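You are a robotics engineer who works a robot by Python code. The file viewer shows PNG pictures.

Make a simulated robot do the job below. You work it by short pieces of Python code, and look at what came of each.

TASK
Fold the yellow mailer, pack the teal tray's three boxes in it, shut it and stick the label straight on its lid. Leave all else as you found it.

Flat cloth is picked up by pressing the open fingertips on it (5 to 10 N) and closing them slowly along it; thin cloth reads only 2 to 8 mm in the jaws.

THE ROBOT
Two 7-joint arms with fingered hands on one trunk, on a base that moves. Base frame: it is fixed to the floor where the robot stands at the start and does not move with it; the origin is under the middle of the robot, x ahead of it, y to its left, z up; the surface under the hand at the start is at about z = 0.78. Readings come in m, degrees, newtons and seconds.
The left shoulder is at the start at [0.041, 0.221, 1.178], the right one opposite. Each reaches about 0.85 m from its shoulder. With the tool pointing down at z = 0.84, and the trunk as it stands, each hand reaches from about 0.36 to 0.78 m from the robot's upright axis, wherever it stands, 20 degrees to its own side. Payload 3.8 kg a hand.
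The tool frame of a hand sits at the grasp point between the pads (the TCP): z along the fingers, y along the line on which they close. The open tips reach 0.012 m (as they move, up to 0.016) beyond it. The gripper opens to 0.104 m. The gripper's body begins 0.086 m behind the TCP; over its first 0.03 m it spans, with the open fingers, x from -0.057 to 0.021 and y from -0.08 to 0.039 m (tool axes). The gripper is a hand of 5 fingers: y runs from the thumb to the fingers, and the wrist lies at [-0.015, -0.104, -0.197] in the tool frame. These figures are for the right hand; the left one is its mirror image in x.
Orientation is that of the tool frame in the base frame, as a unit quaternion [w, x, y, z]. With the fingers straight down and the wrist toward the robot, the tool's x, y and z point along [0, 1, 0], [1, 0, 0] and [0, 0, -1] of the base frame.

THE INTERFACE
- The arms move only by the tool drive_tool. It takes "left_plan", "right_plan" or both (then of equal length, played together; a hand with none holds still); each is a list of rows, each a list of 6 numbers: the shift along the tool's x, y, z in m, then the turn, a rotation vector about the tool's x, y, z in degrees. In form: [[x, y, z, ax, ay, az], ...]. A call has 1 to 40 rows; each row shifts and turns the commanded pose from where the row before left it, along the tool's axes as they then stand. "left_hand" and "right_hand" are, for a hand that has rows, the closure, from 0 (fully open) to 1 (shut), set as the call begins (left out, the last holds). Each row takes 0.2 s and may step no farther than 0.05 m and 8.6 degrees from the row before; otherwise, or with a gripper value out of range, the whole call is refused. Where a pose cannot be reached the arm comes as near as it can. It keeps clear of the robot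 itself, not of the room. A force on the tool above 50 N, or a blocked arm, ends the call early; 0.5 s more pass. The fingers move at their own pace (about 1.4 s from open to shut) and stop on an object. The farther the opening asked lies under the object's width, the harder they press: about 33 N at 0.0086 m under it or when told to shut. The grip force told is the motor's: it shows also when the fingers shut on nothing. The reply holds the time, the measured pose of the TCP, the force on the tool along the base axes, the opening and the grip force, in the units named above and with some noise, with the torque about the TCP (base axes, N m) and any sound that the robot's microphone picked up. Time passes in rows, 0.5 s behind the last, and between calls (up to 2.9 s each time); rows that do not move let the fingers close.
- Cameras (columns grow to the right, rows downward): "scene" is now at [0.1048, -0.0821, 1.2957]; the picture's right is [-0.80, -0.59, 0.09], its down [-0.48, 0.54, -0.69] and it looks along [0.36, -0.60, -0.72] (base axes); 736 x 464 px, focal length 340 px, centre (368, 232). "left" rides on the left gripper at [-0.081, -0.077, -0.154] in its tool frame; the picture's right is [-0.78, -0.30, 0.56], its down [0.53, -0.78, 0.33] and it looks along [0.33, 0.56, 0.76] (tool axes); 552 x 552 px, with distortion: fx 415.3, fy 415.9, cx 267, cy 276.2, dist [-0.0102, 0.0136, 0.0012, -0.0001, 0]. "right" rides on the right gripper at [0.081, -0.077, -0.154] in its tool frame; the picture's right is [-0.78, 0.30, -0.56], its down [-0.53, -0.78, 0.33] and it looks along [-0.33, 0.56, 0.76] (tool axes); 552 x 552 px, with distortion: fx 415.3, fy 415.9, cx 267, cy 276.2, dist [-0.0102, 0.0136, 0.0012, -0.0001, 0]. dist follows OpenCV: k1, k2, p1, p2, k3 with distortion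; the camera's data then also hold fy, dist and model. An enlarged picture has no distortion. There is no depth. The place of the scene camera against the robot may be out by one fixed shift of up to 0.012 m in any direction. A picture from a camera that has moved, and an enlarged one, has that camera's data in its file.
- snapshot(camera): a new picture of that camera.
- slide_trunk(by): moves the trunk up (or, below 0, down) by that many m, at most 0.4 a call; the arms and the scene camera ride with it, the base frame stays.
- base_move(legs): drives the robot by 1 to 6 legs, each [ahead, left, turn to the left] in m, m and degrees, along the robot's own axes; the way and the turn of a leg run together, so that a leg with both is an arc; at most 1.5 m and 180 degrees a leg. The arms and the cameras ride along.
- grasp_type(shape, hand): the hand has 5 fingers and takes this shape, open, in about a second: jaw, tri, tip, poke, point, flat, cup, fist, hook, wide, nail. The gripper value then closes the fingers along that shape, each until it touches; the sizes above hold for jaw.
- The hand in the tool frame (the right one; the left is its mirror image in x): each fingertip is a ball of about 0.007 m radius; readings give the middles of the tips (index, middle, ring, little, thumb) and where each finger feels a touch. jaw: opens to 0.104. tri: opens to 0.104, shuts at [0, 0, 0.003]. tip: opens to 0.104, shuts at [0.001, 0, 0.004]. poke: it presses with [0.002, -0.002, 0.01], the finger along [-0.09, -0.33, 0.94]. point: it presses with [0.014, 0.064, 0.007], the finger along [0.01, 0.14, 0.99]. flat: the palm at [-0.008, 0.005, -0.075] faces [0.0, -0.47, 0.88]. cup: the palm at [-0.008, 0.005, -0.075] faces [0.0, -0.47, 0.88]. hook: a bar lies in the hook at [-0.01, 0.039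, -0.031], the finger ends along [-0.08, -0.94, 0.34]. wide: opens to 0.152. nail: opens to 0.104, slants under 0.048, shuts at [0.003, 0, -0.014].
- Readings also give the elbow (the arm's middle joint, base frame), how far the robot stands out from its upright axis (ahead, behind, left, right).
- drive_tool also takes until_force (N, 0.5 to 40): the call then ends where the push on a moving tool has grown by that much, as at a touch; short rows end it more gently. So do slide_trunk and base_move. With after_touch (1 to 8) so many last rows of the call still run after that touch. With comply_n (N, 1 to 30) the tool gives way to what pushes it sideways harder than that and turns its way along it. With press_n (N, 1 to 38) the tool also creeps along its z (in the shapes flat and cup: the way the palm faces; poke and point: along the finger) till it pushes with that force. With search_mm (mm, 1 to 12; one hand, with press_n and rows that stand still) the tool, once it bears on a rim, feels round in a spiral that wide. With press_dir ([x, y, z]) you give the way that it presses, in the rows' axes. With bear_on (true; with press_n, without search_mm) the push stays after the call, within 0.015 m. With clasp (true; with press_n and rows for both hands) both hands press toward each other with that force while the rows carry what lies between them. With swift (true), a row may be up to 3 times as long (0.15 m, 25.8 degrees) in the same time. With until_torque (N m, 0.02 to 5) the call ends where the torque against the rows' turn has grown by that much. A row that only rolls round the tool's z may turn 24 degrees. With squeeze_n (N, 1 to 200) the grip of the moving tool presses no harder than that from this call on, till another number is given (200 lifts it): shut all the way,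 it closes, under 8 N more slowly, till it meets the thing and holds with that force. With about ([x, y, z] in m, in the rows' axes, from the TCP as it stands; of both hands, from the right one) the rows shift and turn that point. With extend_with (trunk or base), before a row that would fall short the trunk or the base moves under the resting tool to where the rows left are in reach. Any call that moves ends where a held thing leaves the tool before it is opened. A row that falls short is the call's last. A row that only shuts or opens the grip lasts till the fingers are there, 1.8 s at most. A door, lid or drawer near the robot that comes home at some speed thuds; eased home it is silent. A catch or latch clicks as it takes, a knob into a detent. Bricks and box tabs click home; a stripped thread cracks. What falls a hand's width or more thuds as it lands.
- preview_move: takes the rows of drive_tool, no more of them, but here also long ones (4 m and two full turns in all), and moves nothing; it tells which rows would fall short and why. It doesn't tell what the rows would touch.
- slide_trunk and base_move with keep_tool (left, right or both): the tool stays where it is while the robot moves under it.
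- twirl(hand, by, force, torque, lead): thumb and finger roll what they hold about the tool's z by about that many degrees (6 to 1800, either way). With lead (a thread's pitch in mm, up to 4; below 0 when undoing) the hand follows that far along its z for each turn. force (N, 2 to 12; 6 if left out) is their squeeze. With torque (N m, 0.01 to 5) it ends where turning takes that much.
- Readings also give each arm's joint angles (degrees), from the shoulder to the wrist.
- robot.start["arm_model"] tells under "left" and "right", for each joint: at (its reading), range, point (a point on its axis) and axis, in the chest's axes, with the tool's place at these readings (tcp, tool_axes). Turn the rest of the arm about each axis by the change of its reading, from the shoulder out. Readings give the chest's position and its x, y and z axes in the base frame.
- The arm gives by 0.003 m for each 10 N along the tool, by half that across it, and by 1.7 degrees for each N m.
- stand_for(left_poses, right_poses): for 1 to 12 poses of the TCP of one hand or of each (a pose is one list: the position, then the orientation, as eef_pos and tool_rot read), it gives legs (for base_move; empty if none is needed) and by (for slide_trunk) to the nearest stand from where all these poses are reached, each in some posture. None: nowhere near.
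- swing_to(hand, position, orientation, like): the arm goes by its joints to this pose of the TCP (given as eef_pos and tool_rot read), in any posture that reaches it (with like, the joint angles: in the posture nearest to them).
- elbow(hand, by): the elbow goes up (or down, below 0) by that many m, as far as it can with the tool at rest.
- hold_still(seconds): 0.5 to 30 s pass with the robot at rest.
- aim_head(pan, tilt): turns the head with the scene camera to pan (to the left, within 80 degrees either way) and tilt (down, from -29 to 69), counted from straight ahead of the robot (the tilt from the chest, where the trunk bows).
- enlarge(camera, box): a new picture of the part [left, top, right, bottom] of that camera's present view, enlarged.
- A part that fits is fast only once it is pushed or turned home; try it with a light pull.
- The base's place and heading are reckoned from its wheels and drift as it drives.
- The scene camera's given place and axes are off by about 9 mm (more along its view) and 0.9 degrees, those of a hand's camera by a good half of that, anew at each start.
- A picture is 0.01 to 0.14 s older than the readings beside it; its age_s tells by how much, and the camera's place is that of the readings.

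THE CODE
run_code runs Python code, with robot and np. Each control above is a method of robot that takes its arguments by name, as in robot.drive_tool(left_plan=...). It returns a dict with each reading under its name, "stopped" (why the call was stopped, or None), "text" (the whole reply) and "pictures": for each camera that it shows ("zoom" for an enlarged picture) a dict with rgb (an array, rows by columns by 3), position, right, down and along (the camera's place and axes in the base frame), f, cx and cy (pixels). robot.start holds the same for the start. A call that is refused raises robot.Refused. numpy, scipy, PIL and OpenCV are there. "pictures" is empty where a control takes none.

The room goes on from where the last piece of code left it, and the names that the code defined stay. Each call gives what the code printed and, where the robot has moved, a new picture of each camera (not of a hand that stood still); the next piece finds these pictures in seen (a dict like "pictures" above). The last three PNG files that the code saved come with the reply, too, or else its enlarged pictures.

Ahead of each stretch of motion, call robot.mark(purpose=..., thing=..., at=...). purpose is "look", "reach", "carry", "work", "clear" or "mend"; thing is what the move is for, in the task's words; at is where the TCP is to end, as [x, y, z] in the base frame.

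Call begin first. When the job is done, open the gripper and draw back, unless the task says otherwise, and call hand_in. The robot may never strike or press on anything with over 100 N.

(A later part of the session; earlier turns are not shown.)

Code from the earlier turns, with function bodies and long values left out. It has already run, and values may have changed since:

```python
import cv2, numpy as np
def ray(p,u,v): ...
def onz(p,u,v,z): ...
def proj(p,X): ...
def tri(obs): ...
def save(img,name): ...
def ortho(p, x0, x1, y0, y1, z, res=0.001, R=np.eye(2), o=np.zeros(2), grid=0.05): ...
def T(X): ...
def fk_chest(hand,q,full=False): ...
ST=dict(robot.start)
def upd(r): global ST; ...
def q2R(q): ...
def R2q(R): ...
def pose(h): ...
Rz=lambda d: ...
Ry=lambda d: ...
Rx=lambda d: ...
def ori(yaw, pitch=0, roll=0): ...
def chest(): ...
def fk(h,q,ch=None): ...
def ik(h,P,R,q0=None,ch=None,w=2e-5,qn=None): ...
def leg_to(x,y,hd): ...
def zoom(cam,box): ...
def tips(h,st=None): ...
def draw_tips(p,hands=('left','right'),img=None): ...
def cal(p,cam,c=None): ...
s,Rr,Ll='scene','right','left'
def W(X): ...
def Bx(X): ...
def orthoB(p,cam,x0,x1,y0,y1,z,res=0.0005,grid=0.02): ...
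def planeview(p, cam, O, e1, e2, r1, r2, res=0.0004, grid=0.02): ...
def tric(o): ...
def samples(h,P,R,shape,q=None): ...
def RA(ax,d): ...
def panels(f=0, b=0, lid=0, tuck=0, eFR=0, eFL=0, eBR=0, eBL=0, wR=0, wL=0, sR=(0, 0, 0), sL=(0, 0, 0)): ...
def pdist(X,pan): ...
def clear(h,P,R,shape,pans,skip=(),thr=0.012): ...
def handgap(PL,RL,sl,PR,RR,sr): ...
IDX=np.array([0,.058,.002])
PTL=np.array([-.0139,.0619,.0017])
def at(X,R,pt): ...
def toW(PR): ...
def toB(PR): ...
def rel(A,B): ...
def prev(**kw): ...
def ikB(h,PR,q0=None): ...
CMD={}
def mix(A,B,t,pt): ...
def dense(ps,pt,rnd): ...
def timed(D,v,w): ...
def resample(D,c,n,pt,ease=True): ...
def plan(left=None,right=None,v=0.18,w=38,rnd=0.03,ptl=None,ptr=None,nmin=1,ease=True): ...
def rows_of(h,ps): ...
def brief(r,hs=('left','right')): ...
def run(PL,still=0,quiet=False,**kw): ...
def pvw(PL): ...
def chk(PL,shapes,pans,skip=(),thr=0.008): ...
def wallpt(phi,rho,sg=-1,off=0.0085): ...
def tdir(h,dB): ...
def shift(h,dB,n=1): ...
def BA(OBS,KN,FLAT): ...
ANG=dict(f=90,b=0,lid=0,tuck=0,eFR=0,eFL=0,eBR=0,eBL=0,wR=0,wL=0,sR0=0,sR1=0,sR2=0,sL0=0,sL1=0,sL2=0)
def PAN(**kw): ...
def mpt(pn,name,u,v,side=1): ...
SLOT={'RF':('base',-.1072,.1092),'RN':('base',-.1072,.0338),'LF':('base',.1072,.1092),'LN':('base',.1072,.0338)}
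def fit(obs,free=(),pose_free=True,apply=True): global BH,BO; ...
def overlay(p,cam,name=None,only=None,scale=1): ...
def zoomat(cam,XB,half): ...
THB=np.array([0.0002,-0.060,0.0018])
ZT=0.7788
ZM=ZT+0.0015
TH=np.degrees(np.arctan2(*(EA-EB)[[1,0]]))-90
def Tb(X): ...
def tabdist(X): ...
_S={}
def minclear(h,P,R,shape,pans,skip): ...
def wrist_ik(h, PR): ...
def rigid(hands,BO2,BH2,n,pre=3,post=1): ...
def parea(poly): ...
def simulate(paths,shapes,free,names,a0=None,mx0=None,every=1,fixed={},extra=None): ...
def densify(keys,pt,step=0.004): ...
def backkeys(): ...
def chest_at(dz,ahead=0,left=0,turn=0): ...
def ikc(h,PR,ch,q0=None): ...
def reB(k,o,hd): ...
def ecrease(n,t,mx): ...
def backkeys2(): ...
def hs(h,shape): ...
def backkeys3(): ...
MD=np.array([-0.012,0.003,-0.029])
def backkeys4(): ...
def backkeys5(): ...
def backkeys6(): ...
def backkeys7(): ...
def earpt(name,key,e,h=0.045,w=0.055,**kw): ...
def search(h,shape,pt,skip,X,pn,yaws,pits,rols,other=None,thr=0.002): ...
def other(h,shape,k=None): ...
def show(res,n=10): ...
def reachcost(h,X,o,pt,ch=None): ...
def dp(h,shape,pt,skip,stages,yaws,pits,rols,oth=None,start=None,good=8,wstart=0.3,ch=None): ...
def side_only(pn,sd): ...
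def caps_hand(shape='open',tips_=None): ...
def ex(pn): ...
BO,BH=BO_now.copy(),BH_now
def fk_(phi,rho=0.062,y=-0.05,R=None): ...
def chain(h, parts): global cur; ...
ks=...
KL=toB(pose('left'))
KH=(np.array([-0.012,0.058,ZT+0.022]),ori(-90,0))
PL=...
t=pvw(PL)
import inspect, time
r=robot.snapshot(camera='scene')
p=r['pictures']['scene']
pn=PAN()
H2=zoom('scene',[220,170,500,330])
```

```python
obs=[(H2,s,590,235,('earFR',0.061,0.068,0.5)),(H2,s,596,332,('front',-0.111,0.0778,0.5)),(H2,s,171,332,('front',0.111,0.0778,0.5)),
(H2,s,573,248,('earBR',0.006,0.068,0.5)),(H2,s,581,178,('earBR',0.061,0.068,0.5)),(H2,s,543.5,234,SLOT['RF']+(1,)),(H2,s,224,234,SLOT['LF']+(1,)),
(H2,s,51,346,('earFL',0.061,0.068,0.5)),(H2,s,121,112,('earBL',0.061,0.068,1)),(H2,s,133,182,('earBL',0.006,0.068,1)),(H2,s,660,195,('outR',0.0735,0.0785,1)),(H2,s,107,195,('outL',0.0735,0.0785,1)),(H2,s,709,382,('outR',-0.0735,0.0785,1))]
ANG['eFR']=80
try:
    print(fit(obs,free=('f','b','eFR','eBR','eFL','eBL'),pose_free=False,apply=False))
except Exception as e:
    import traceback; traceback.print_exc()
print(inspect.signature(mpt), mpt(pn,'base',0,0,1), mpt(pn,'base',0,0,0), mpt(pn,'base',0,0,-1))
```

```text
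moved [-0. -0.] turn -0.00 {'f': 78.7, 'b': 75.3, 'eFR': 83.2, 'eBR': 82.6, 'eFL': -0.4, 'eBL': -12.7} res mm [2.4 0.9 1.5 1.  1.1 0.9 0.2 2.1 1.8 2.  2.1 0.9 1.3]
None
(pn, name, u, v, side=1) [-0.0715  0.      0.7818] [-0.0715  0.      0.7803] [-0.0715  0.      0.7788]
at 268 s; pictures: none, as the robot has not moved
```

```python
obs=[(o[0],o[1],o[2],o[3],o[4][:3]+((0 if o[4][3]==0.5 else o[4][3]),)) for o in obs]
fit(obs,free=('f','b','eFR','eBR','eFL','eBL'),pose_free=False,apply=True)
import dis, io, contextlib
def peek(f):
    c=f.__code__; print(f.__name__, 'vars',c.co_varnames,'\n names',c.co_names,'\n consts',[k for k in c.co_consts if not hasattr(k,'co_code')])
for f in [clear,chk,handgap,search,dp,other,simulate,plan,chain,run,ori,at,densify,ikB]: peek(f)
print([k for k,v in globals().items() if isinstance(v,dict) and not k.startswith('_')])
```

```text
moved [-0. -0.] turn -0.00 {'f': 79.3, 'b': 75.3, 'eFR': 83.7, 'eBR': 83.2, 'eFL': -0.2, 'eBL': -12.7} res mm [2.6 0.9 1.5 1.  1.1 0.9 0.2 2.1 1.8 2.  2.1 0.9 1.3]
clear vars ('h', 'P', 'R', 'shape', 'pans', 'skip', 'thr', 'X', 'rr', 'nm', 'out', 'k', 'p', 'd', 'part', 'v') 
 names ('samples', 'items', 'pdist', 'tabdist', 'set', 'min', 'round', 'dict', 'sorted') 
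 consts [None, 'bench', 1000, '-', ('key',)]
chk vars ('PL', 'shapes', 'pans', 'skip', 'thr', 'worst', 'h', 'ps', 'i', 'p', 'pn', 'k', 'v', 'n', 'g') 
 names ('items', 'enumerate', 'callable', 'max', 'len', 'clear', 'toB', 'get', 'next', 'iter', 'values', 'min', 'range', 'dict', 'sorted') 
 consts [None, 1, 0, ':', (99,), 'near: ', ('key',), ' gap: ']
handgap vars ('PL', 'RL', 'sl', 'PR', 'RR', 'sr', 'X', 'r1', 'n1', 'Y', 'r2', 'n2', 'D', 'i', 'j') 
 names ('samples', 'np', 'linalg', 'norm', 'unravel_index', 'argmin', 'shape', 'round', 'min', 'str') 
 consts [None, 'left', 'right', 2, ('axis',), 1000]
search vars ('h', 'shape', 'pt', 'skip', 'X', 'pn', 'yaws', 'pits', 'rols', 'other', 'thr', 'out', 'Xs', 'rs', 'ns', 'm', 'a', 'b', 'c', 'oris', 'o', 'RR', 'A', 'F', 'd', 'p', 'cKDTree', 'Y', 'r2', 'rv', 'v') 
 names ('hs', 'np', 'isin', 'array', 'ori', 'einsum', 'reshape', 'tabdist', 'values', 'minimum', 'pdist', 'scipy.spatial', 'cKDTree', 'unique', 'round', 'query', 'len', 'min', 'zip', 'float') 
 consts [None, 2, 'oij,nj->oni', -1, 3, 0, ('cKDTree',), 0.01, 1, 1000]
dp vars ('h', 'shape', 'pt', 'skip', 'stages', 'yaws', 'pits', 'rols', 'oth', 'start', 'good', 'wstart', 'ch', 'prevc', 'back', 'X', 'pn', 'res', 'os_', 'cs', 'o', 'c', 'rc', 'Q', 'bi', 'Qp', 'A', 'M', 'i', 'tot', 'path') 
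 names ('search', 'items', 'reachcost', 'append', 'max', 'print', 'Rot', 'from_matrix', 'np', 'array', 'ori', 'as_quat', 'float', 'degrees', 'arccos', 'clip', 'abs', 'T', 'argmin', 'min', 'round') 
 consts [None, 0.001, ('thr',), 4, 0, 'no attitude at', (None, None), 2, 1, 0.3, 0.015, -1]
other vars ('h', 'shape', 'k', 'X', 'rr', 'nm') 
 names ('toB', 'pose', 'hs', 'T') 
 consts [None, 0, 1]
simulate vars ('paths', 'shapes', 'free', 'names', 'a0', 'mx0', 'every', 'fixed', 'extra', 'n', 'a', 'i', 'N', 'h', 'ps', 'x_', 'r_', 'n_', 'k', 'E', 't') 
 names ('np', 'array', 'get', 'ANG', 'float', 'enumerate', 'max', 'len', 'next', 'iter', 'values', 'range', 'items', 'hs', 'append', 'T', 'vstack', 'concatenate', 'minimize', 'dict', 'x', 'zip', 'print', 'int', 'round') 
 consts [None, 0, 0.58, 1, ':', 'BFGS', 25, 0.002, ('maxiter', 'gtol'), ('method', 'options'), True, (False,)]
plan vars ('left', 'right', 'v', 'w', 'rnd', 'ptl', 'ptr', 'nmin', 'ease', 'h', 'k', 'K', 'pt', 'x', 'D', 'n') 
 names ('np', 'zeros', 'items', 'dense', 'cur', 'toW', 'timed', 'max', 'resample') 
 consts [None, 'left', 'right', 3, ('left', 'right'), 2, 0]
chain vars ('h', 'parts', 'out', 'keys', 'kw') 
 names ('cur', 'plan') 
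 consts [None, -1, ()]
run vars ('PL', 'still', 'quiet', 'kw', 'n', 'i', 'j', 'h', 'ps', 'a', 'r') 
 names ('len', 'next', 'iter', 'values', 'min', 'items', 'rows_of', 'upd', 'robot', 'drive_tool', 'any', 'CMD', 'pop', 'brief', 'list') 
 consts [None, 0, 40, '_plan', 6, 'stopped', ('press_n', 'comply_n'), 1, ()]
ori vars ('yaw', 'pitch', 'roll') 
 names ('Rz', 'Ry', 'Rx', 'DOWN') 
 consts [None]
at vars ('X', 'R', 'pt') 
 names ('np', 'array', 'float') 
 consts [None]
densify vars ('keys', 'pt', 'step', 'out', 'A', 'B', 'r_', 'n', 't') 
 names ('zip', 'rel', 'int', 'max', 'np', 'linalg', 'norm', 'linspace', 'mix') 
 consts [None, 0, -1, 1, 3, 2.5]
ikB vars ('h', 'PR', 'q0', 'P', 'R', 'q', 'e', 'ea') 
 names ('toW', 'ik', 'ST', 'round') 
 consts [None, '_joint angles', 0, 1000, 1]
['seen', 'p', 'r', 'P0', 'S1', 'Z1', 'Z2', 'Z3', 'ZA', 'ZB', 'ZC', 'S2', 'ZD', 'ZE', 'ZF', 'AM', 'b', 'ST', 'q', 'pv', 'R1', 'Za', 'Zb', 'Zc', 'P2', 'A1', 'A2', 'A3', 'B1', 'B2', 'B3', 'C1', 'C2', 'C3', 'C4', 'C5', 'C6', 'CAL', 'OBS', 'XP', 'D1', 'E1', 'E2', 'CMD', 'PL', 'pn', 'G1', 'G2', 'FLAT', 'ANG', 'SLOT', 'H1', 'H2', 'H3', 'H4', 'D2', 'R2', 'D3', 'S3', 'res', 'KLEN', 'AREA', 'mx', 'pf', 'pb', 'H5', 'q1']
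at 268 s; pictures: none, as the robot has not moved
```

```python
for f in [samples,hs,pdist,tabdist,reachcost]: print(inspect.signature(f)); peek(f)
X,rr,nm=hs('right','jaw')
import collections
for part in dict.fromkeys(nm):
    m=np.array(nm)==part
    print(part,m.sum(),np.round(X[m][0],3),np.round(X[m][-1],3),np.round(rr[m][[0,-1]],4))
print(ST.keys())
print(toB(pose('right')),toB(pose('left')))
print(ST.get('text','')[:2500])
```

```text
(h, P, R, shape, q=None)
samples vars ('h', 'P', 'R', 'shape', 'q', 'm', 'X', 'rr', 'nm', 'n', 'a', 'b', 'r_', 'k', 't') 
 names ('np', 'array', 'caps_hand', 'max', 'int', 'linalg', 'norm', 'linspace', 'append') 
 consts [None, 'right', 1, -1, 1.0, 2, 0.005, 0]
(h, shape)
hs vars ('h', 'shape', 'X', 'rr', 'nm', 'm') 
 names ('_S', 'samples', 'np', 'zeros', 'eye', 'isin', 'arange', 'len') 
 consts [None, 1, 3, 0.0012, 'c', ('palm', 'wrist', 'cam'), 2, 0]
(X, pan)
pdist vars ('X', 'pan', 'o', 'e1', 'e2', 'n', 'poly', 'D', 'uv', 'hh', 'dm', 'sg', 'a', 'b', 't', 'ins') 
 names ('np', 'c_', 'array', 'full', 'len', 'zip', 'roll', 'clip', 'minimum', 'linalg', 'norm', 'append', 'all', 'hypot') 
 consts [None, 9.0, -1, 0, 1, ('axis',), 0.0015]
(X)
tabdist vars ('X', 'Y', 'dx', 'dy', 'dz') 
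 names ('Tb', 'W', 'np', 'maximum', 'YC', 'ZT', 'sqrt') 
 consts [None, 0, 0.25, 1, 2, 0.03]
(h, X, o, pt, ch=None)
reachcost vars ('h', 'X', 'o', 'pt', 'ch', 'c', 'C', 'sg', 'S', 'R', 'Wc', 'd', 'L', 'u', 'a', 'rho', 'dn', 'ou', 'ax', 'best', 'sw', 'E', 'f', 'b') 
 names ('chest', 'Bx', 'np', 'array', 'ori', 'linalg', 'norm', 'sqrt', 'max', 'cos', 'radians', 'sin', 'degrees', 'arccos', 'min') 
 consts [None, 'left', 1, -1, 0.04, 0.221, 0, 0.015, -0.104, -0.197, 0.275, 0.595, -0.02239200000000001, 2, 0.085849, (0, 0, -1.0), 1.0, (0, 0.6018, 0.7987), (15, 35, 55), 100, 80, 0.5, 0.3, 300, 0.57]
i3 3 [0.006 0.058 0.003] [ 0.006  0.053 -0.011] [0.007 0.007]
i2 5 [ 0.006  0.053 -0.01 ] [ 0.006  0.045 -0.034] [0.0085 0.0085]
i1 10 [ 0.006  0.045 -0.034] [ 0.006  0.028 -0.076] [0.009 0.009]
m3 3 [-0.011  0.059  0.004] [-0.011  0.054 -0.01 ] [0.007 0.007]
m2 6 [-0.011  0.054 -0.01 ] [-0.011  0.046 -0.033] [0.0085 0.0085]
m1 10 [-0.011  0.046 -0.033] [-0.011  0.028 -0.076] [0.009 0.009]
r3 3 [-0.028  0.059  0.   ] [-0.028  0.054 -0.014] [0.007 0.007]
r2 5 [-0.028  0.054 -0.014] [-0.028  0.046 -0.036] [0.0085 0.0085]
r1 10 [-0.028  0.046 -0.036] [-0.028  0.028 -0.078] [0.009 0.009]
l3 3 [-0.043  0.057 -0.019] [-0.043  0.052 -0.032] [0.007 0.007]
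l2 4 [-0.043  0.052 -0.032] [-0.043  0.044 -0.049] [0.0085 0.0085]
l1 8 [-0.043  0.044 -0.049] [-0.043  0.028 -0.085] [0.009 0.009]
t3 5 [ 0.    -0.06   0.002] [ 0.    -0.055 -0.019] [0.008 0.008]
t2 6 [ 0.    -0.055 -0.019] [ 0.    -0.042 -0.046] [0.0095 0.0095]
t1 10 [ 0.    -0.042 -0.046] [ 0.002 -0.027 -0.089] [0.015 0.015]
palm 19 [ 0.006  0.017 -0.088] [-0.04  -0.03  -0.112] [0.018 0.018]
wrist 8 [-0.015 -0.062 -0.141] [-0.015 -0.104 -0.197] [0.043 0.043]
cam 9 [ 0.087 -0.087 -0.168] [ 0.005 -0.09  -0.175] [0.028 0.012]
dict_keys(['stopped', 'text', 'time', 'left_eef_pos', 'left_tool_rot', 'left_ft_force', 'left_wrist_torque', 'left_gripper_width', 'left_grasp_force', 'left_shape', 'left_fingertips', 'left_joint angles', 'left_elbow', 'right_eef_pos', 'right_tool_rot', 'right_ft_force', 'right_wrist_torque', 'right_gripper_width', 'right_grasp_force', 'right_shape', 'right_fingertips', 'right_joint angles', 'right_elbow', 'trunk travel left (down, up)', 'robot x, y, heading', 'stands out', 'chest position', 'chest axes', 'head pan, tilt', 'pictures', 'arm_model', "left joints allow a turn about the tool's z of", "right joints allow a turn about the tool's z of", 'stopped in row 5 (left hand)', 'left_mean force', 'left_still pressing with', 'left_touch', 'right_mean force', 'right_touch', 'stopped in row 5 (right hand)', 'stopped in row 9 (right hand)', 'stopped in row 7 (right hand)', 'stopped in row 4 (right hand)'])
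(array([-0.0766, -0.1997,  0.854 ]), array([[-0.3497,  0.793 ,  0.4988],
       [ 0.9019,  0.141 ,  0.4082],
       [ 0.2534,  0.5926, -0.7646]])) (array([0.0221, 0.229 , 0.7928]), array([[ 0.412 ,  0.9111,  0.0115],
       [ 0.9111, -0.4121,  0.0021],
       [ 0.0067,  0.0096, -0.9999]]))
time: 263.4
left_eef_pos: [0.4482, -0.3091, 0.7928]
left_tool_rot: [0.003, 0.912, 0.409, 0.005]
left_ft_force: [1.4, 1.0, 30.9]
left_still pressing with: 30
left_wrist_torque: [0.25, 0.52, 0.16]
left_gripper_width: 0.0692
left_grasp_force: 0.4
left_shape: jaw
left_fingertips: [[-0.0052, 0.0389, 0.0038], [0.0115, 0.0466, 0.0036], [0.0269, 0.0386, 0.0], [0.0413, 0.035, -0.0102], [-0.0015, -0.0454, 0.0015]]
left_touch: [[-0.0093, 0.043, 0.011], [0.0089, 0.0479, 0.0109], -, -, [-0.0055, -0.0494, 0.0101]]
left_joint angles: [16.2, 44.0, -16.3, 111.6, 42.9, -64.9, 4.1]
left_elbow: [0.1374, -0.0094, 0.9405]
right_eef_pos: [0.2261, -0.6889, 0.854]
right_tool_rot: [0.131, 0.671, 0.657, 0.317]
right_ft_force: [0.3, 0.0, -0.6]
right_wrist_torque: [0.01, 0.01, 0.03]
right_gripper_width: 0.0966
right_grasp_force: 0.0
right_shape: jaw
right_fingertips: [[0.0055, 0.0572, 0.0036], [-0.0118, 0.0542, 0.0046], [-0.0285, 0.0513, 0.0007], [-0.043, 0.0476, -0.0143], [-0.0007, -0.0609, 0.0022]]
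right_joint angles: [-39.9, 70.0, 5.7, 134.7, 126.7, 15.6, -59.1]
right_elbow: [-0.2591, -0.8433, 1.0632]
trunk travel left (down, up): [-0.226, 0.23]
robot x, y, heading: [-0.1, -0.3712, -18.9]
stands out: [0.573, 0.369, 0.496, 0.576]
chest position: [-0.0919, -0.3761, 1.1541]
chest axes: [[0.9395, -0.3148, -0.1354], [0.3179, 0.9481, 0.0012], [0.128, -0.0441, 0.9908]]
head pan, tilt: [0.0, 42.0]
at 268 s; pictures: none, as the robot has not moved
```

```python
KH=(np.array([-0.012,0.058,ZT+0.011]),ori(-90,0))
OT=other('left','jaw0.35',KH)
def sidept(a,rho,x,off=0.0085,sg=-1):
    a=np.radians(a)
    return np.array([x, sg*(0.1145+rho*np.cos(a)+off*np.sin(a)), ZM+rho*np.sin(a)-off*np.cos(a)])
for y in (-0.15,-0.18,-0.2,-0.22,-0.25): print(y, Tb(W(np.array([-0.06,y,ZT]))[None]) if False else np.round(Tb(W(np.array([[-0.06,y,ZT]]))),4))
IT=np.array([0.006,0.058,0.003])
st=[]
for a,x,rho,off in [(12,-0.064,0.068,0.012),(20,-0.060,0.068,0.0105),(32,-0.058,0.068,0.0095),(45,-0.055,0.068,0.009),(60,-0.045,0.068,0.009),(75,-0.025,0.068,0.009),(88,-0.012,0.068,0.009)]:
    st.append((sidept(a,rho,x,off),PAN(sR0=a)))
t=time.time()
res=dp('right','jaw',IT,('i3','m3','r3'),st,range(-10,101,10),range(0,61,8),range(-30,41,10),oth=OT,start=(10,30,10))
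print(res,time.time()-t)
```

```text
-0.15 [[-0.0073 -0.7604  0.7788]]
-0.18 [[-0.0057 -0.7904  0.7788]]
-0.2 [[-0.0047 -0.8103  0.7788]]
-0.22 [[-0.0036 -0.8303  0.7788]]
-0.25 [[-0.002  -0.8603  0.7788]]
Traceback (most recent call last):
  File "code107", line 13, in <module>
    res=dp('right','jaw',IT,('i3','m3','r3'),st,range(-10,101,10),range(0,61,8),range(-30,41,10),oth=OT,start=(10,30,10))
  File "code74", line 23, in dp
    if start is not None: cs+=wstart*2*np.degrees(np.arccos(np.clip(abs(Q@Rot.from_matrix(start).as_quat()),0,1)))
                                                                          ~~~~~~~~~~~~~~~^^^^^^^
ValueError: Expected `matrix` to have shape (3, 3) or (N, 3, 3), got (3,)
at 268 s; pictures: none, as the robot has not moved
```

```python
t=time.time()
res=dp('right','jaw',IT,('i3','m3','r3'),st,range(-10,101,10),range(0,61,8),range(-30,41,10),oth=OT,start=ori(10,30,10))
print(res,time.time()-t)
for o in [(3,27,0),(3,36,0),(3,36,15),(10,36,18),(20,30,15),(30,30,10),(3,45,10),(10,45,20)]:
    R=ori(*o)
    for X in ([-0.066,-0.182,ZT-0.016],):
        P=at(X,R,IT)
        print(o,np.round(P[0] if isinstance(P,tuple) else P,3), clear('right',*(P if isinstance(P,tuple) else (P,R)),'jaw',PAN()), ikB('right',P if isinstance(P,tuple) else (P,R)))
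```

```text
([((-10, 56, 30), 1.0), ((10, 56, 30), 1.0), ((20, 56, 40), 4.3), ((20, 56, 40), 6.1), ((20, 56, 40), 8.4), ((20, 56, 40), 10.1), ((20, 56, 40), 9.4)], 110.7) 4.375982761383057
(3, 27, 0) [-0.119 -0.191  0.739] {'i2-outR': -2, 'r2-inR': -2, 'm2-outR': -1, 'l3-inR': -1, 'i3-outR': 0, 'm2-stripR': 0, 'r3-inR': 0, 'm2-inR': 0, 'm3-stripR': 1, 'm3-inR': 1, 'm3-bench': 1, 'm3-outR': 2, 'r3-bench': 2, 'i2-stripR': 5, 'i3-bench': 5, 'i3-stripR': 6, 'r2-stripR': 8, 'r3-stripR': 10, 'i2-inR': 10, 'r2-bench': 10, 'm2-bench': 10, 'l2-inR': 11, 'l3-bench': 11, 'm1-outR': 12, 'i3-inR': 12} (array([-24.,  51., -26., 131., 135.,  43., -99.]), np.float64(0.0), np.float64(0.0))
(3, 36, 0) [-0.114 -0.191  0.731] {'i2-outR': 0, 'm2-outR': 1, 'r2-inR': 1, 'l3-inR': 1, 'm3-bench': 1, 'i3-outR': 2, 'm2-stripR': 2, 'r3-inR': 2, 'm2-inR': 2, 'r3-bench': 2, 'm3-outR': 3, 'm3-stripR': 3, 'm3-inR': 3, 'i3-bench': 5, 'i2-stripR': 6, 'i3-stripR': 8, 'r2-stripR': 9, 'r3-stripR': 11, 'i2-inR': 12, 'm2-bench': 12} (array([-29.,  42., -23., 124., 111.,  34., -85.]), np.float64(0.0), np.float64(0.0))
(3, 36, 15) [-0.113 -0.191  0.73 ] {'r3-bench': -3, 'm3-bench': -1, 'i2-outR': 0, 'i3-outR': 2, 'l3-inR': 2, 'm2-stripR': 3, 'r2-inR': 3, 'm2-inR': 3, 'l2-inR': 4, 'm2-outR': 5, 'i2-stripR': 5, 'm3-inR': 5, 'l3-bench': 5, 'i3-bench': 5, 'm3-stripR': 6, 'i3-stripR': 6, 'r3-inR': 6, 'r2-bench': 6, 'm3-outR': 8, 'i2-inR': 9, 'm2-bench': 9, 'i3-inR': 10} (array([-30.,  49., -18., 121.,  96.,  22., -53.]), np.float64(0.0), np.float64(0.0))
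(10, 36, 18) [-0.112 -0.197  0.73 ] {'r3-bench': -7, 'l2-inR': -3, 'm3-bench': -3, 'l3-bench': -3, 'l3-inR': -1, 'i2-outR': 0, 'r2-inR': 1, 'r2-bench': 1, 'i3-outR': 2, 'm2-inR': 2, 'm2-stripR': 3, 'i2-stripR': 3, 'i3-stripR': 5, 'r1-inR': 5, 'l2-bench': 5, 'm2-bench': 5, 'i3-bench': 5, 'm3-stripR': 6, 'm3-inR': 6, 'i2-inR': 6, 'm2-outR': 7, 'r3-inR': 7, 'm3-outR': 9, 'm1-inR': 9, 'l1-inR': 9, 'i3-inR': 9, 'i1-outR': 12} (array([-34.,  30.,  -0., 117., 123., -12., -88.]), np.float64(0.0), np.float64(0.0))
(20, 30, 15) [-0.112 -0.206  0.735] {'l2-inR': -8, 'l3-inR': -7, 'r3-bench': -7, 'l3-bench': -7, 'r2-inR': -6, 'm3-bench': -5, 'r2-bench': -5, 'l2-bench': -5, 'i2-outR': -3, 'm2-inR': -3, 'r1-inR': -3, 'i3-outR': 0, 'm2-stripR': 0, 'i2-stripR': 1, 'l1-inR': 1, 'm2-bench': 2, 'i3-stripR': 3, 'm1-inR': 3, 'i2-inR': 3, 'm3-inR': 4, 'm3-stripR': 5, 'r3-inR': 5, 'i3-bench': 5, 'm2-outR': 6, 'i3-inR': 7, 'm3-outR': 8, 'i1-outR': 9, 'm1-stripR': 9, 'r1-bench': 9, 'l1-bench': 10, 'i2-bench': 11, 'i1-stripR': 12, 'i1-inR': 12} (array([-32.,  51.,  -4., 118., 121.,  -7., -74.]), np.float64(0.0), np.float64(0.0))
(30, 30, 10) [-0.107 -0.213  0.735] {'r2-inR': -9, 'r2-bench': -8, 'l2-inR': -7, 'm3-bench': -7, 'r3-bench': -7, 'l3-bench': -7, 'l3-inR': -6, 'm2-inR': -6, 'r1-inR': -5, 'i2-outR': -4, 'l2-bench': -4, 'm2-stripR': -1, 'm2-bench': -1, 'i3-outR': 0, 'i2-stripR': 0, 'm1-inR': 0, 'i3-stripR': 2, 'r3-inR': 2, 'l1-inR': 2, 'i2-inR': 2, 'm3-stripR': 3, 'm3-inR': 3, 'm2-outR': 4, 'r1-bench': 4, 'i3-bench': 5, 'm3-outR': 6, 'i3-inR': 6, 'i1-outR': 8, 'm1-stripR': 8, 'l1-bench': 8, 'i1-stripR': 10, 'r2-stripR': 10, 'i1-inR': 10, 'i2-bench': 11, 'r3-stripR': 12} (array([-29.,  53.,  -4., 116., 123., -14., -79.]), np.float64(0.0), np.float64(0.0))
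(3, 45, 10) [-0.108 -0.191  0.723] {'r3-bench': -2, 'm3-bench': -1, 'l3-inR': 2, 'i2-outR': 3, 'i3-outR': 4, 'r2-inR': 4, 'm2-stripR': 5, 'm2-inR': 5, 'i3-bench': 5, 'm2-outR': 6, 'm3-stripR': 6, 'm3-inR': 6, 'r3-inR': 6, 'm3-outR': 7, 'i2-stripR': 7, 'i3-stripR': 8, 'l2-inR': 9, 'r2-bench': 9, 'l3-bench': 9, 'm2-bench': 10, 'i2-inR': 11} (array([-25.,  49., -28., 115.,  81.,  35., -44.]), np.float64(0.0), np.float64(0.0))
(10, 45, 20) [-0.106 -0.196  0.722] {'r3-bench': -7, 'm3-bench': -4, 'l3-bench': -4, 'r2-bench': 0, 'l2-inR': 1, 'i2-outR': 2, 'l3-inR': 2, 'i3-outR': 4, 'r2-inR': 4, 'm2-stripR': 5, 'i2-stripR': 5, 'm2-inR': 5, 'l2-bench': 5, 'm2-bench': 5, 'i3-bench': 5, 'i3-stripR': 7, 'm3-inR': 7, 'm3-stripR': 8, 'r1-inR': 8, 'i2-inR': 8, 'm2-outR': 9, 'r3-inR': 9, 'm3-outR': 10, 'i3-inR': 10, 'm1-inR': 11, 'l1-inR': 11} (array([ -31.,   18.,    4.,  108.,  134.,  -28., -108.]), np.float64(0.0), np.float64(0.0))
at 268 s; pictures: none, as the robot has not moved
```

```python
def K(X,o,pt=IT): 
    R=ori(*o); return at(X,R,pt)
for o in [(-5,50,10),(-10,50,15),(0,50,5),(-10,56,20),(-15,50,25),(-20,50,30)]:
    k=K([-0.066,-0.182,ZT-0.014],o)
    c=clear('right',*k,'jaw',PAN()); print(o,dict(list(c.items())[:7]), ikB('right',k))
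keysA=[K([-0.066,-0.182,ZT-0.014],(-5,50,10)),
 K(sidept(12,0.068,-0.064,0.012),(-3,50,15)),
 K(sidept(32,0.068,-0.058,0.0095),(10,50,25)),
 K(sidept(60,0.068,-0.045,0.009),(28,46,30)),
 K(sidept(85,0.075,-0.02,0.009),(50,40,25)),
 K([0.0,-0.117,ZM+0.125],(75,32,10)),
 K([0.005,-0.085,ZM+0.128],(90,31,0)),
 K([0.005,-0.062,ZM+0.105],(90,31,0))]
q=None
for k in keysA:
    q,e,ea=ikB('right',k,q); print(np.round(k[0],3),q,e,ea, handgap(*KH,'jaw0.35',*k,'jaw'))
path=densify(keysA,IT)
print(len(path))
t=time.time()
out=simulate({'right':path},{'right':'jaw'},('sR0','sR1','sR2'),('outR','stripR','inR'),every=6)
print(out,time.time()-t)
```

```text
(-5, 50, 10) {'i2-outR': 2, 'm3-bench': 2, 'r3-bench': 3, 'i3-outR': 4, 'm2-outR': 5, 'm2-stripR': 5, 'm2-inR': 5} (array([-23.,  41., -31., 111.,  77.,  44., -47.]), np.float64(0.0), np.float64(0.0))
(-10, 50, 15) {'i2-outR': 2, 'm3-bench': 2, 'i3-outR': 4, 'r3-bench': 4, 'i3-bench': 5, 'm2-outR': 6, 'm2-stripR': 6} (array([-22.,  40., -32., 110.,  77.,  45., -44.]), np.float64(0.0), np.float64(0.0))
(0, 50, 5) {'m3-bench': 1, 'i2-outR': 2, 'r3-bench': 2, 'i3-outR': 3, 'm2-outR': 4, 'm2-stripR': 4, 'r3-inR': 4} (array([-23.,  42., -31., 112.,  77.,  43., -49.]), np.float64(0.0), np.float64(0.0))
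(-10, 56, 20) {'m3-bench': 0, 'r3-bench': 1, 'i2-outR': 4, 'i3-outR': 5, 'i3-bench': 5, 'm2-outR': 7, 'm2-stripR': 7} (array([-17.,  42., -37., 103.,  67.,  51., -30.]), np.float64(0.0), np.float64(0.0))
(-15, 50, 25) {'m3-bench': 1, 'r3-bench': 2, 'i2-outR': 3, 'i3-outR': 4, 'i3-bench': 5, 'm2-stripR': 7, 'm2-inR': 7} (array([-20.,  42., -34., 108.,  73.,  46., -32.]), np.float64(0.0), np.float64(0.0))
(-20, 50, 30) {'m3-bench': 1, 'r3-bench': 2, 'i2-outR': 3, 'i3-outR': 5, 'i3-bench': 5, 'i2-stripR': 8, 'm2-outR': 9} (array([-19.,  41., -35., 106.,  72.,  48., -29.]), np.float64(0.0), np.float64(0.0))
[-0.105 -0.185  0.722] [-23.  41. -31. 111.  77.  44. -47.] 0.0 0.0 (193, 'i3', 'i3')
[-0.103 -0.188  0.739] [-23.  48. -31. 114.  76.  41. -38.] 0.0 0.0 (192, 'i2', 'i3')
[-0.094 -0.19   0.764] [-10.  66. -39. 110.  59.  39.  -2.] 0.0 0.0 (184, 'i2', 'i3')
[-0.077 -0.181  0.793] [ 14.  73. -54. 104.  26.  38.  43.] 0.0 0.0 (162, 'i1', 'i3')
[-0.043 -0.168  0.817] [ 42.  68. -67.  94.  -8.  45.  79.] 0.0 0.0 (137, 'i1', 'i3')
[-0.007 -0.167  0.876] [ 63.  63. -72.  89. -31.  57.  96.] 0.0 0.0 (131, 'palm', 'i3')
[ 0.011 -0.136  0.881] [ 67.  55. -72.  84. -36.  62.  91.] 0.0 0.0 (99, 'palm', 'm3')
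[ 0.011 -0.113  0.858] [ 65.  52. -73.  83. -37.  59.  90.] 0.0 0.0 (72, 'palm', 'm3')
69
0 {'sR0': 0, 'sR1': 0, 'sR2': 0} []
6 {'sR0': 15, 'sR1': -1, 'sR2': 0} ['r:i2-outR 0.8N']
12 {'sR0': 28, 'sR1': -1, 'sR2': 0} ['r:i2-outR 0.9N']
18 {'sR0': 42, 'sR1': 0, 'sR2': 0} ['r:i3-outR 1.4N']
24 {'sR0': 59, 'sR1': 0, 'sR2': 0} ['r:i3-outR 1.7N']
30 {'sR0': 73, 'sR1': 0, 'sR2': 0} ['r:i3-outR 1.9N']
36 {'sR0': 85, 'sR1': 0, 'sR2': 0} ['r:i3-outR 0.9N', 'r:i3-stripR 0.9N']
42 {'sR0': 87, 'sR1': 8, 'sR2': 5} ['r:i3-inR 1.6N']
48 {'sR0': 81, 'sR1': 20, 'sR2': 14} ['r:i3-inR 1.2N']
54 {'sR0': 77, 'sR1': 30, 'sR2': 25} ['r:m3-inR 1.1N']
60 {'sR0': 73, 'sR1': 40, 'sR2': 35} ['r:m3-inR 1.0N']
66 {'sR0': 52, 'sR1': 23, 'sR2': 20} ['r:t3-stripR 0.1N', 'r:t2-inR 0.1N']
68 {'sR0': 55, 'sR1': 27, 'sR2': 24} ['r:t2-stripR 0.4N', 'r:palm-inR 0.9N']
(array([55.3796, 27.4749, 24.0638]), {'sR0': np.float64(86.81084133173225), 'sR1': np.float64(44.55984811057548), 'sR2': np.float64(40.33492539989777)}) 3.921065092086792
at 268 s; pictures: none, as the robot has not moved
```

```python
print(PL.keys(), len(PL['left']))
for k in PL['left']: print(np.round(toB(k)[0],3))
PLl=PL['left']
o0=(-7,50,12)
keysR=[K([-0.098,-0.186,ZT+0.035],(2,43,15)),K([-0.096,-0.183,ZT-0.017],o0),K([-0.0675,-0.182,ZT-0.017],o0)]
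PR=plan(right=keysR,ptr=IT,nmin=13,v=0.14,rnd=0.015)
print(len(PR['right']))
for k in PR['right']:
    kb=toB(k); print(np.round(kb[0]+kb[1]@IT,4))
```

```text
dict_keys(['left']) 13
[0.022 0.229 0.803]
[0.021 0.226 0.823]
[0.016 0.213 0.834]
[0.011 0.2   0.839]
[0.006 0.187 0.844]
[0.001 0.174 0.848]
[-0.003  0.158  0.851]
[-0.007  0.139  0.85 ]
[-0.009  0.115  0.846]
[-0.01   0.091  0.842]
[-0.012  0.069  0.829]
[-0.012  0.061  0.811]
[-0.012  0.058  0.801]
15
[-0.033  -0.1853  0.8832]
[-0.0402 -0.1853  0.8755]
[-0.0493 -0.1854  0.8658]
[-0.0584 -0.1855  0.8561]
[-0.0674 -0.1857  0.8464]
[-0.0766 -0.1858  0.8367]
[-0.0857 -0.1859  0.827 ]
[-0.0936 -0.1858  0.8165]
[-0.0972 -0.1854  0.8044]
[-0.0972 -0.1848  0.7921]
[-0.0967 -0.184   0.7799]
[-0.0944 -0.1833  0.768 ]
[-0.0838 -0.1826  0.7619]
[-0.0729 -0.1822  0.7618]
[-0.0675 -0.182   0.7618]
at 268 s; pictures: none, as the robot has not moved
```

```python
PL={'left':list(PLl)+[PLl[-1]]*2,'right':PR['right']}
chk(PL,{'left':'jaw0.35','right':'jaw'},PAN())
pvw(PL)
```

```text
at 270 s; pictures: scene
```

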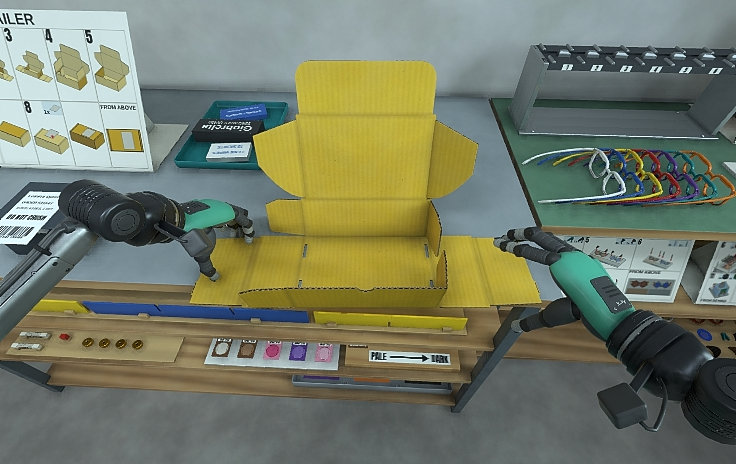

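```python
print(chk(PL,{'left':'jaw0.35','right':'jaw'},PAN()))
print(pvw(PL))
```

```text
near: {'r:m3-bench': (3, 14), 'r:i2-outR': (5, 14), 'r:r3-bench': (5, 14), 'r:i3-bench': (6, 14), 'r:i3-outR': (7, 14)} gap: (195, 'i3', 'i3', 14)
15 rows: every row is in reach
at 272 s; pictures: scene
```

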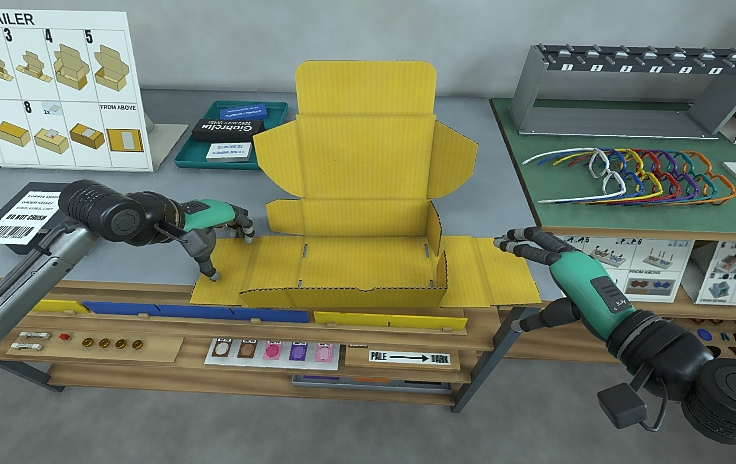

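```python
robot.mark(purpose='reach',thing='yellow mailer: base (left hand) and right side wall (right hand)',at=[float(v) for v in PL['right'][-1][0]])
r=run(PL)
robot.mark(purpose='work',thing='yellow mailer: hold the base down',at=[float(v) for v in W(KH[0])])
r=upd(robot.drive_tool(left_plan=[[0,0,0,0,0,0]]*5,press_n=22,press_dir=tdir('left',[0,0,-1]),bear_on=True)) or ST
CMD.pop('left',None)
brief(ST)
```

```text
t=276.3 stop=None
 l tcp[-0.0177  0.0584  0.7946] idx[-0.0247  0.0149  0.7905] thb[-0.0177  0.1036  0.7908] F[-3.4  6.2 20. ] w=0.0729 g=0.1 q=[40, 29, -38, 96, 72, -80, -52]
 r tcp[-0.1058 -0.1842  0.7205] idx[-0.0674 -0.1827  0.7628] thb[-0.143  -0.1799  0.6724] F[-0.3 -0.2 -0.7] w=0.0976 g=0.0 q=[-29, 31, -21, 110, 64, 35, -39]
  >left_touch: [-, [0.0094, 0.0419, 0.0121], -, -, [-0.0036, -0.0512, 0.011]]
  >right_touch: [-, [-0.0096, 0.0733, -0.0141], -, -, -]
  >left joints allow a turn about the tool's z of: [140.0, -150.0]
  >right joints allow a turn about the tool's z of: [10.0, -100.0]
t=277.6 stop=None
 l tcp[-0.0172  0.0598  0.7956] idx[-0.0242  0.0163  0.7915] thb[-0.0172  0.105   0.7918] F[-3.6  7.6 20.7] w=0.0710 g=0.0 q=[40, 29, -38, 96, 72, -80, -52]
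 r tcp[-0.106 -0.184  0.72 ] idx[-0.0676 -0.1824  0.7623] thb[-0.1431 -0.1796  0.6719] F[-0.6  0.2 -0.5] w=0.0976 g=0.0 q=[-29, 31, -22, 110, 64, 35, -39]
  >left_mean force: [-0.74, 8.29, 21.36]
  >left_still pressing with: 22
  >left_touch: [-, [0.0097, 0.0444, 0.0111], -, -, [-0.0036, -0.0504, 0.0107]]
  >right_mean force: [-0.54, 0.0, 0.01]
  >right_touch: [-, [-0.0099, 0.0735, -0.0131], -, -, -]
  >left joints allow a turn about the tool's z of: [140.0, -150.0]
at 278 s; pictures: scene, right, left
```

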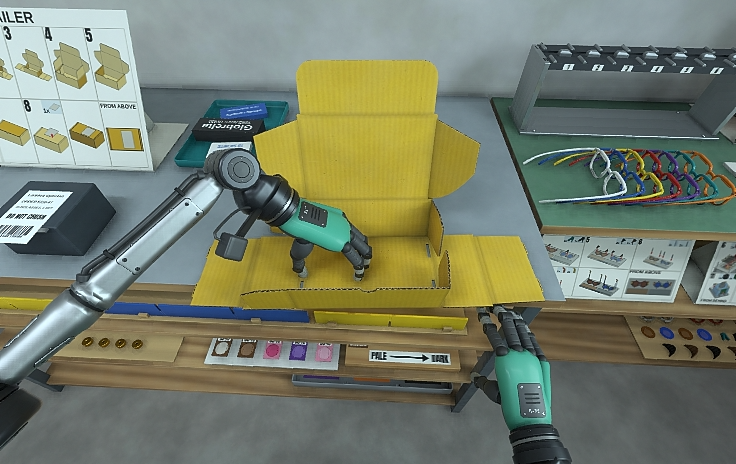

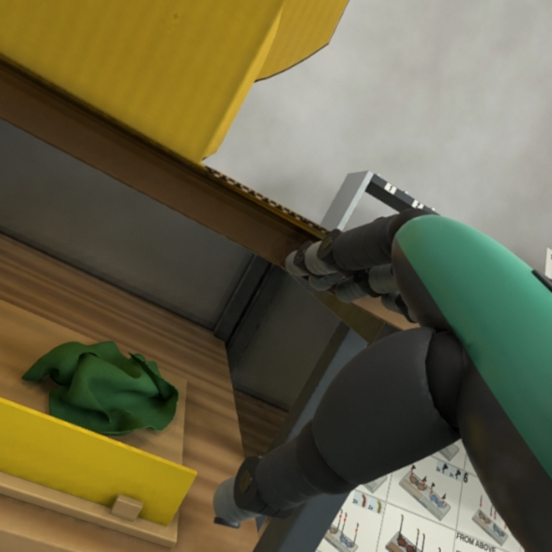

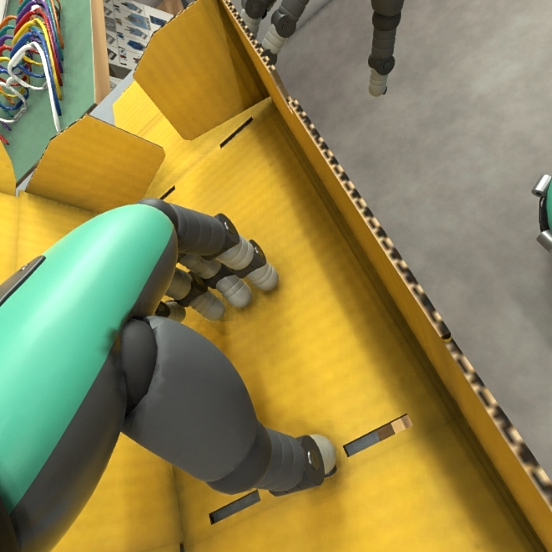

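```python
print(ST['right_fingertips'], ST['right_touch'])
Pm,Rm=toB(pose('right'))
print(np.round(Pm+np.array(ST['right_fingertips'])@Rm.T,4)); print(Pm+Rm@np.array([-0.0099,0.0735,-0.0131]))
Z=zoom('right',[230,150,430,350]); save(Z['rgb'],'a.png')
Z2=zoom('scene',[420,220,600,350]); overlay(Z2,'scene','b.png')
```

```text
[[0.0057, 0.0568, 0.0031], [-0.0105, 0.0583, 0.0043], [-0.0278, 0.0603, -0.0002], [-0.0436, 0.0576, -0.0189], [-0.0007, -0.0609, 0.0022]] [None, [-0.0099, 0.0735, -0.0131], None, None, None]
[[-0.0676 -0.1824  0.7623]
 [-0.065  -0.1984  0.7605]
 [-0.0664 -0.2162  0.7624]
 [-0.0817 -0.234   0.7699]
 [-0.1431 -0.1796  0.6719]]
[-0.0687 -0.2012  0.7831]
at 280 s; pictures: a.png, b.png
```

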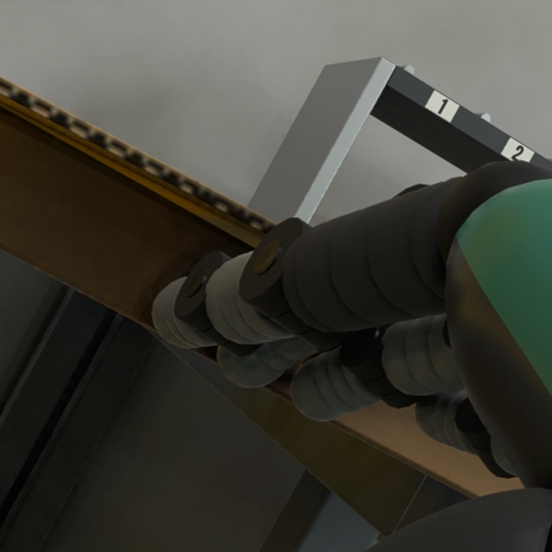

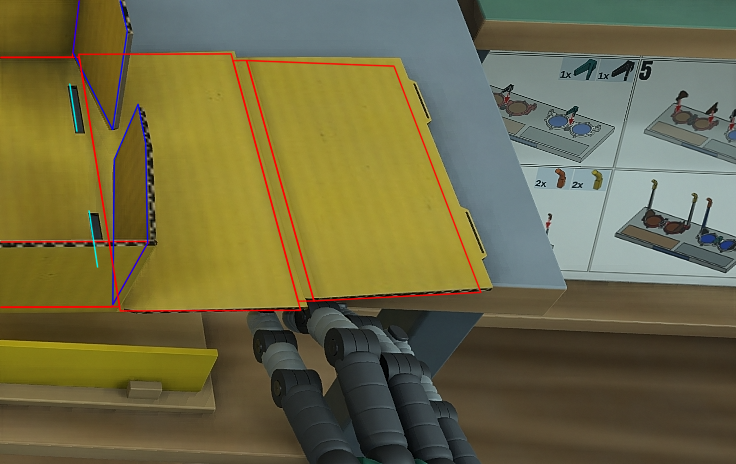

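```python
Z3=zoom('scene',[470,290,590,400]); save(Z3['rgb'],'a.png'); print(Z3['rgb'].shape)
def totool(h,Xw):
    P_,R_=pose(h); return (np.array(Xw)-P_)@R_
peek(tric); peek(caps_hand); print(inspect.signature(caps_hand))
print(tric([(Z,Rr,196,283),(Z2,s,258,347)]), tric([(Z,Rr,268,255),(Z2,s,274,385)]))
```

```text
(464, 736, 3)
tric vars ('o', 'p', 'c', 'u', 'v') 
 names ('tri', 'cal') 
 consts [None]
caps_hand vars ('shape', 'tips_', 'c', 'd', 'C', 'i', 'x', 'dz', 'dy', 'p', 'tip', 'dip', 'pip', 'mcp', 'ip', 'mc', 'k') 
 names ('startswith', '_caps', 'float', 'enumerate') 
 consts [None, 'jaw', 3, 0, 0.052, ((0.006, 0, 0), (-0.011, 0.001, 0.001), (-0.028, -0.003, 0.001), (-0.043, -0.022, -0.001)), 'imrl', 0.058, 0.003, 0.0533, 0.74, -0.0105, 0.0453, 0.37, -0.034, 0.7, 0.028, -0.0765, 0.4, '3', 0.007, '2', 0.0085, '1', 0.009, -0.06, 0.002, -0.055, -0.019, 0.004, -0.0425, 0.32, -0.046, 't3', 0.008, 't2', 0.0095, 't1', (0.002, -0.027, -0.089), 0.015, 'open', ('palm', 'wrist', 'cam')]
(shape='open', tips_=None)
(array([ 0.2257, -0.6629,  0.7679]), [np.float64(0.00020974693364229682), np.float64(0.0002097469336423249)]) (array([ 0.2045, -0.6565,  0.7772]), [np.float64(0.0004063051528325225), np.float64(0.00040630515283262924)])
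at 282 s; pictures: a.png
```

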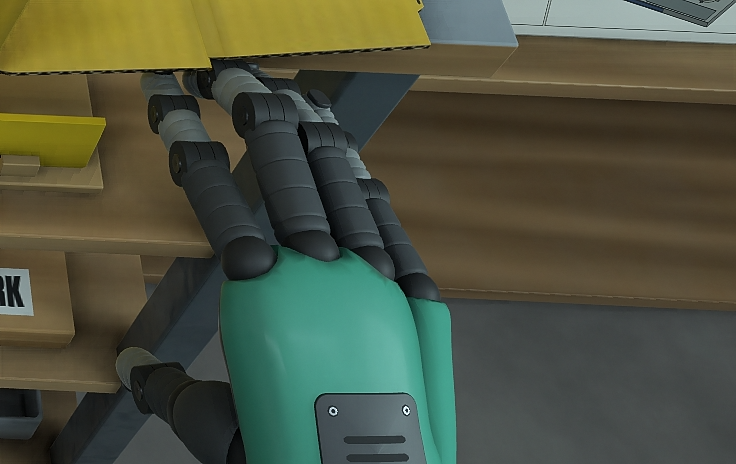

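```python
print(totool('right',[0.2257,-0.6629,0.7679]), totool('right',[0.2045,-0.6565,0.7772]))
def onplane_tool(h,p,cam,u,v,x):
    c=cal(p,cam); o=np.array(c['position']); d=np.array(c['along'])+np.array(c['right'])*(u-c['cx'])/c['f']+np.array(c['down'])*(v-c['cy'])/c['f']
    P_,R_=pose(h); ot=(o-P_)@R_; dt=d@R_
    t=(x-ot[0])/dt[0]; return np.round(ot+t*dt,4)
for nme,u,v,x in [('iDIP side',153,115,0.0135),('iPIP side',176,165,0.015),('iMCP',248,258,0.008),('mDIP side',190,82,-0.003),('mPIP side',241,115,-0.002),('mMCP',308,246,-0.011),('rPIP side',301,143,-0.019),('rMCP',365,263,-0.028),('lPIP',372,190,-0.043),('tIP',137,388,0.009)]:
    print(nme,onplane_tool('right',Z3,s,u,v,x))
```

```text
[ 0.0146  0.0496 -0.0126] [ 0.0167  0.0426 -0.0355]
iDIP side [ 0.0135  0.0488 -0.0106]
iPIP side [ 0.015   0.0403 -0.0344]
iMCP [ 0.008  0.027 -0.075]
mDIP side [-0.003   0.0593 -0.004 ]
mPIP side [-0.002   0.0629 -0.0425]
mMCP [-0.011   0.0326 -0.0775]
rPIP side [-0.019   0.0577 -0.0532]
rMCP [-0.028   0.03   -0.0834]
lPIP [-0.043   0.0444 -0.0605]
tIP [ 0.009  -0.0571 -0.0179]
at 282 s; pictures: none, as the robot has not moved
```

```python
print(caps_hand('jaw')[:4]); print(caps_hand('jaw')[12:])
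```

```text
[('i3', (0.006, 0.058, 0.003), (0.006, 0.0533, -0.0105), 0.007), ('i2', (0.006, 0.0533, -0.0105), (0.006, 0.0453, -0.034), 0.0085), ('i1', (0.006, 0.0453, -0.034), (0.006, 0.028, -0.0765), 0.009), ('m3', (-0.011, 0.059000000000000004, 0.004), (-0.011, 0.0543, -0.009500000000000001), 0.007)]
[('t3', (0, -0.06, 0.002), (0, -0.055, -0.019), 0.008), ('t2', (0, -0.055, -0.019), (0, -0.0425, -0.046), 0.0095), ('t1', (0, -0.0425, -0.046), (0.002, -0.027, -0.089), 0.015), ('palm', (0.006, 0.022, -0.085), (0.006, -0.035, -0.115), 0.018), ('palm', (-0.016, 0.022, -0.085), (-0.016, -0.035, -0.115), 0.018), ('palm', (-0.04, 0.022, -0.085), (-0.04, -0.035, -0.115), 0.018), ('wrist', (-0.015, -0.062, -0.141), (-0.015, -0.104, -0.197), 0.043), ('cam', (0.087, -0.087, -0.168), (0.087, -0.087, -0.168), 0.028), ('cam', (0.08, -0.087, -0.175), (0, -0.09, -0.175), 0.012)]
at 282 s; pictures: none, as the robot has not moved
```

```python
from scipy.optimize import brentq
if '_caps_old' not in globals(): _caps_old=caps_hand
FING={'i':(0.006,(0.027,-0.076),(0.0435,0.0245,0.0172),(0.058,0.003),(0.007,0.004)),
      'm':(-0.011,(0.030,-0.077),(0.047,0.029,0.0168),(0.059,0.004),(0.007,0.004)),
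      'r':(-0.028,(0.029,-0.081),(0.044,0.028,0.0168),(0.060,0.0),(0.008,0.0)),
      'l':(-0.043,(0.027,-0.088),(0.037,0.0235,0.0165),(0.057,-0.019),(0.010,-0.012))}
def finger(f,tip):
    x,m,L,_,_=FING[f]; m=np.array(m); v=np.array(tip)-m; D=np.linalg.norm(v)
    def ch_(b,a0=0):
        an=np.array([a0,a0-b,a0-1.6*b]); return np.cumsum(np.c_[np.sin(an),np.cos(an)]*np.array(L)[:,None],0)
    b=0 if D>=sum(L) else brentq(lambda b:np.linalg.norm(ch_(b)[-1])-D,0,1.8)
    e=ch_(b)[-1]; a0=np.arctan2(v[0],v[1])-np.arctan2(e[0],e[1])
    J=m+ch_(b,a0)
    return [(x,*m),(x,*J[0]),(x,*J[1]),(x,*tip)]
def caps_hand(shape='open',tips_=None):
    C=_caps_old(shape,tips_)
    if not shape.startswith('jaw'): return C
    c=float(shape[3:] or 0); out=[]
    for f,(x,m,L,t0,t1) in FING.items():
        tip=np.array(t0)*(1-c)+np.array(t1)*c
        M,Pp,D,T=finger(f,tip)
        out+=[(f+'3',T,D,0.0072),(f+'2',D,D,0.0095),(f+'2',D,Pp,0.0085),(f+'1',Pp,Pp,0.0108),(f+'1',Pp,M,0.0098)]
    return out+[k for k in C if k[0][0] not in 'imrl']
_S.clear()
for c in (0,0.38,0.9):
    print(c,[np.round(finger(f,np.array(FING[f][3])*(1-c)+np.array(FING[f][4])*c),3)[1:3,1:].tolist() for f in 'imr'])
def pinch(F,T,x0=-0.01,sg=-1,roll=0):
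    # F,T: (|y| inward coords for right side), heights above ZM
    F=np.array(F);T=np.array(T);d=np.linalg.norm(F-T);pit=np.degrees(np.arctan2(F[1]-T[1],F[0]-T[0]))
    c=(0.119-d)/0.104; R=ori(-sg*90,pit,roll); M=(F+T)/2
    P=np.array([x0,-sg*M[0],ZM+M[1]])-R@np.array([0,-0.0005,0.003])
    return (P,R),c,pit
PS=[((-0.079,0.130),(-0.1245,0.062)),((-0.0617,0.111),(-0.1245,0.058)),((-0.0546,0.092),(-0.1245,0.053)),((-0.058,0.068),(-0.1245,0.05)),((-0.0705,0.0496),(-0.1245,0.047)),((-0.086,0.045),(-0.124,0.045)),((-0.099,0.045),(-0.124,0.045))]
KP=[pinch(*a) for a in PS]
for k,c,pit in KP: print(np.round(k[0],4),round(c,2),round(pit))
keysA=[toB(pose('right')),K([-0.0665,-0.181,ZT+0.012],(-5,50,12)),K([-0.054,-0.177,ZT+0.030],(8,50,18)),K(sidept(55,0.068,-0.045,0.012),(26,48,22))]
pathA=densify(keysA,IT)
a,mx_=simulate({'right':pathA},{'right':'jaw'},('sR0','sR1','sR2'),('outR','stripR','inR'),every=4)
print(chk({'right':[toW(k) for k in pathA]},{'right':'jaw'},PAN(sR0=90),skip=()))
```

```text
0 [[[0.046, -0.037], [0.054, -0.014]], [[0.06, -0.041], [0.063, -0.012]], [[0.053, -0.044], [0.059, -0.017]]]
0.38 [[[0.046, -0.037], [0.045, -0.013]], [[0.056, -0.038], [0.05, -0.009]], [[0.051, -0.043], [0.048, -0.015]]]
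0.9 [[[0.031, -0.033], [0.022, -0.01]], [[0.04, -0.031], [0.026, -0.006]], [[0.036, -0.038], [0.025, -0.012]]]
[-0.01   -0.104   0.8784] 0.36 56
[-0.01   -0.0947  0.8674] 0.35 40
[-0.01   -0.0906  0.8557] 0.37 29
[-0.01   -0.0916  0.8423] 0.48 15
[-0.01   -0.0971  0.8316] 0.62 3
[-0.01   -0.1045  0.8283] 0.78 0
[-0.01   -0.111   0.8283] 0.9 0
0 {'sR0': 2, 'sR1': 0, 'sR2': 0} ['r:m2-inR 0.2N']
4 {'sR0': 13, 'sR1': 1, 'sR2': 0} ['r:m2-stripR 0.3N', 'r:m2-inR 0.3N']
8 {'sR0': 23, 'sR1': -1, 'sR2': 0} ['r:i2-outR 1.2N']
12 {'sR0': 31, 'sR1': -1, 'sR2': 0} ['r:i2-outR 1.0N']
16 {'sR0': 37, 'sR1': 0, 'sR2': 0} ['r:i2-outR 0.6N', 'r:i2-stripR 0.5N']
20 {'sR0': 44, 'sR1': 0, 'sR2': 0} ['r:i2-outR 0.5N', 'r:i2-stripR 0.7N']
24 {'sR0': 51, 'sR1': 0, 'sR2': 0} ['r:i3-outR 1.5N']
Traceback (most recent call last):
  File "code118", line 40, in <module>
    print(chk({'right':[toW(k) for k in pathA]},{'right':'jaw'},PAN(sR0=90),skip=()))
          ~~~^^^^^^^^^^^^^^^^^^^^^^^^^^^^^^^^^^^^^^^^^^^^^^^^^^^^^^^^^^^^^^^^^^^^^^^
  File "code24", line 72, in chk
    g=min(handgap(*toB(PL['left'][i] if 'left' in PL else pose('left')),shapes['left'],*toB(PL['right'][i] if 'right' in PL else pose('right')),shapes['right'])+(i,) for i in range(n))
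  File "code24", line 72, in <genexpr>
    g=min(handgap(*toB(PL['left'][i] if 'left' in PL else pose('left')),shapes['left'],*toB(PL['right'][i] if 'right' in PL else pose('right')),shapes['right'])+(i,) for i in range(n))
                                                                        ~~~~~~^^^^^^^^
KeyError: 'left'
at 282 s; pictures: none, as the robot has not moved
```

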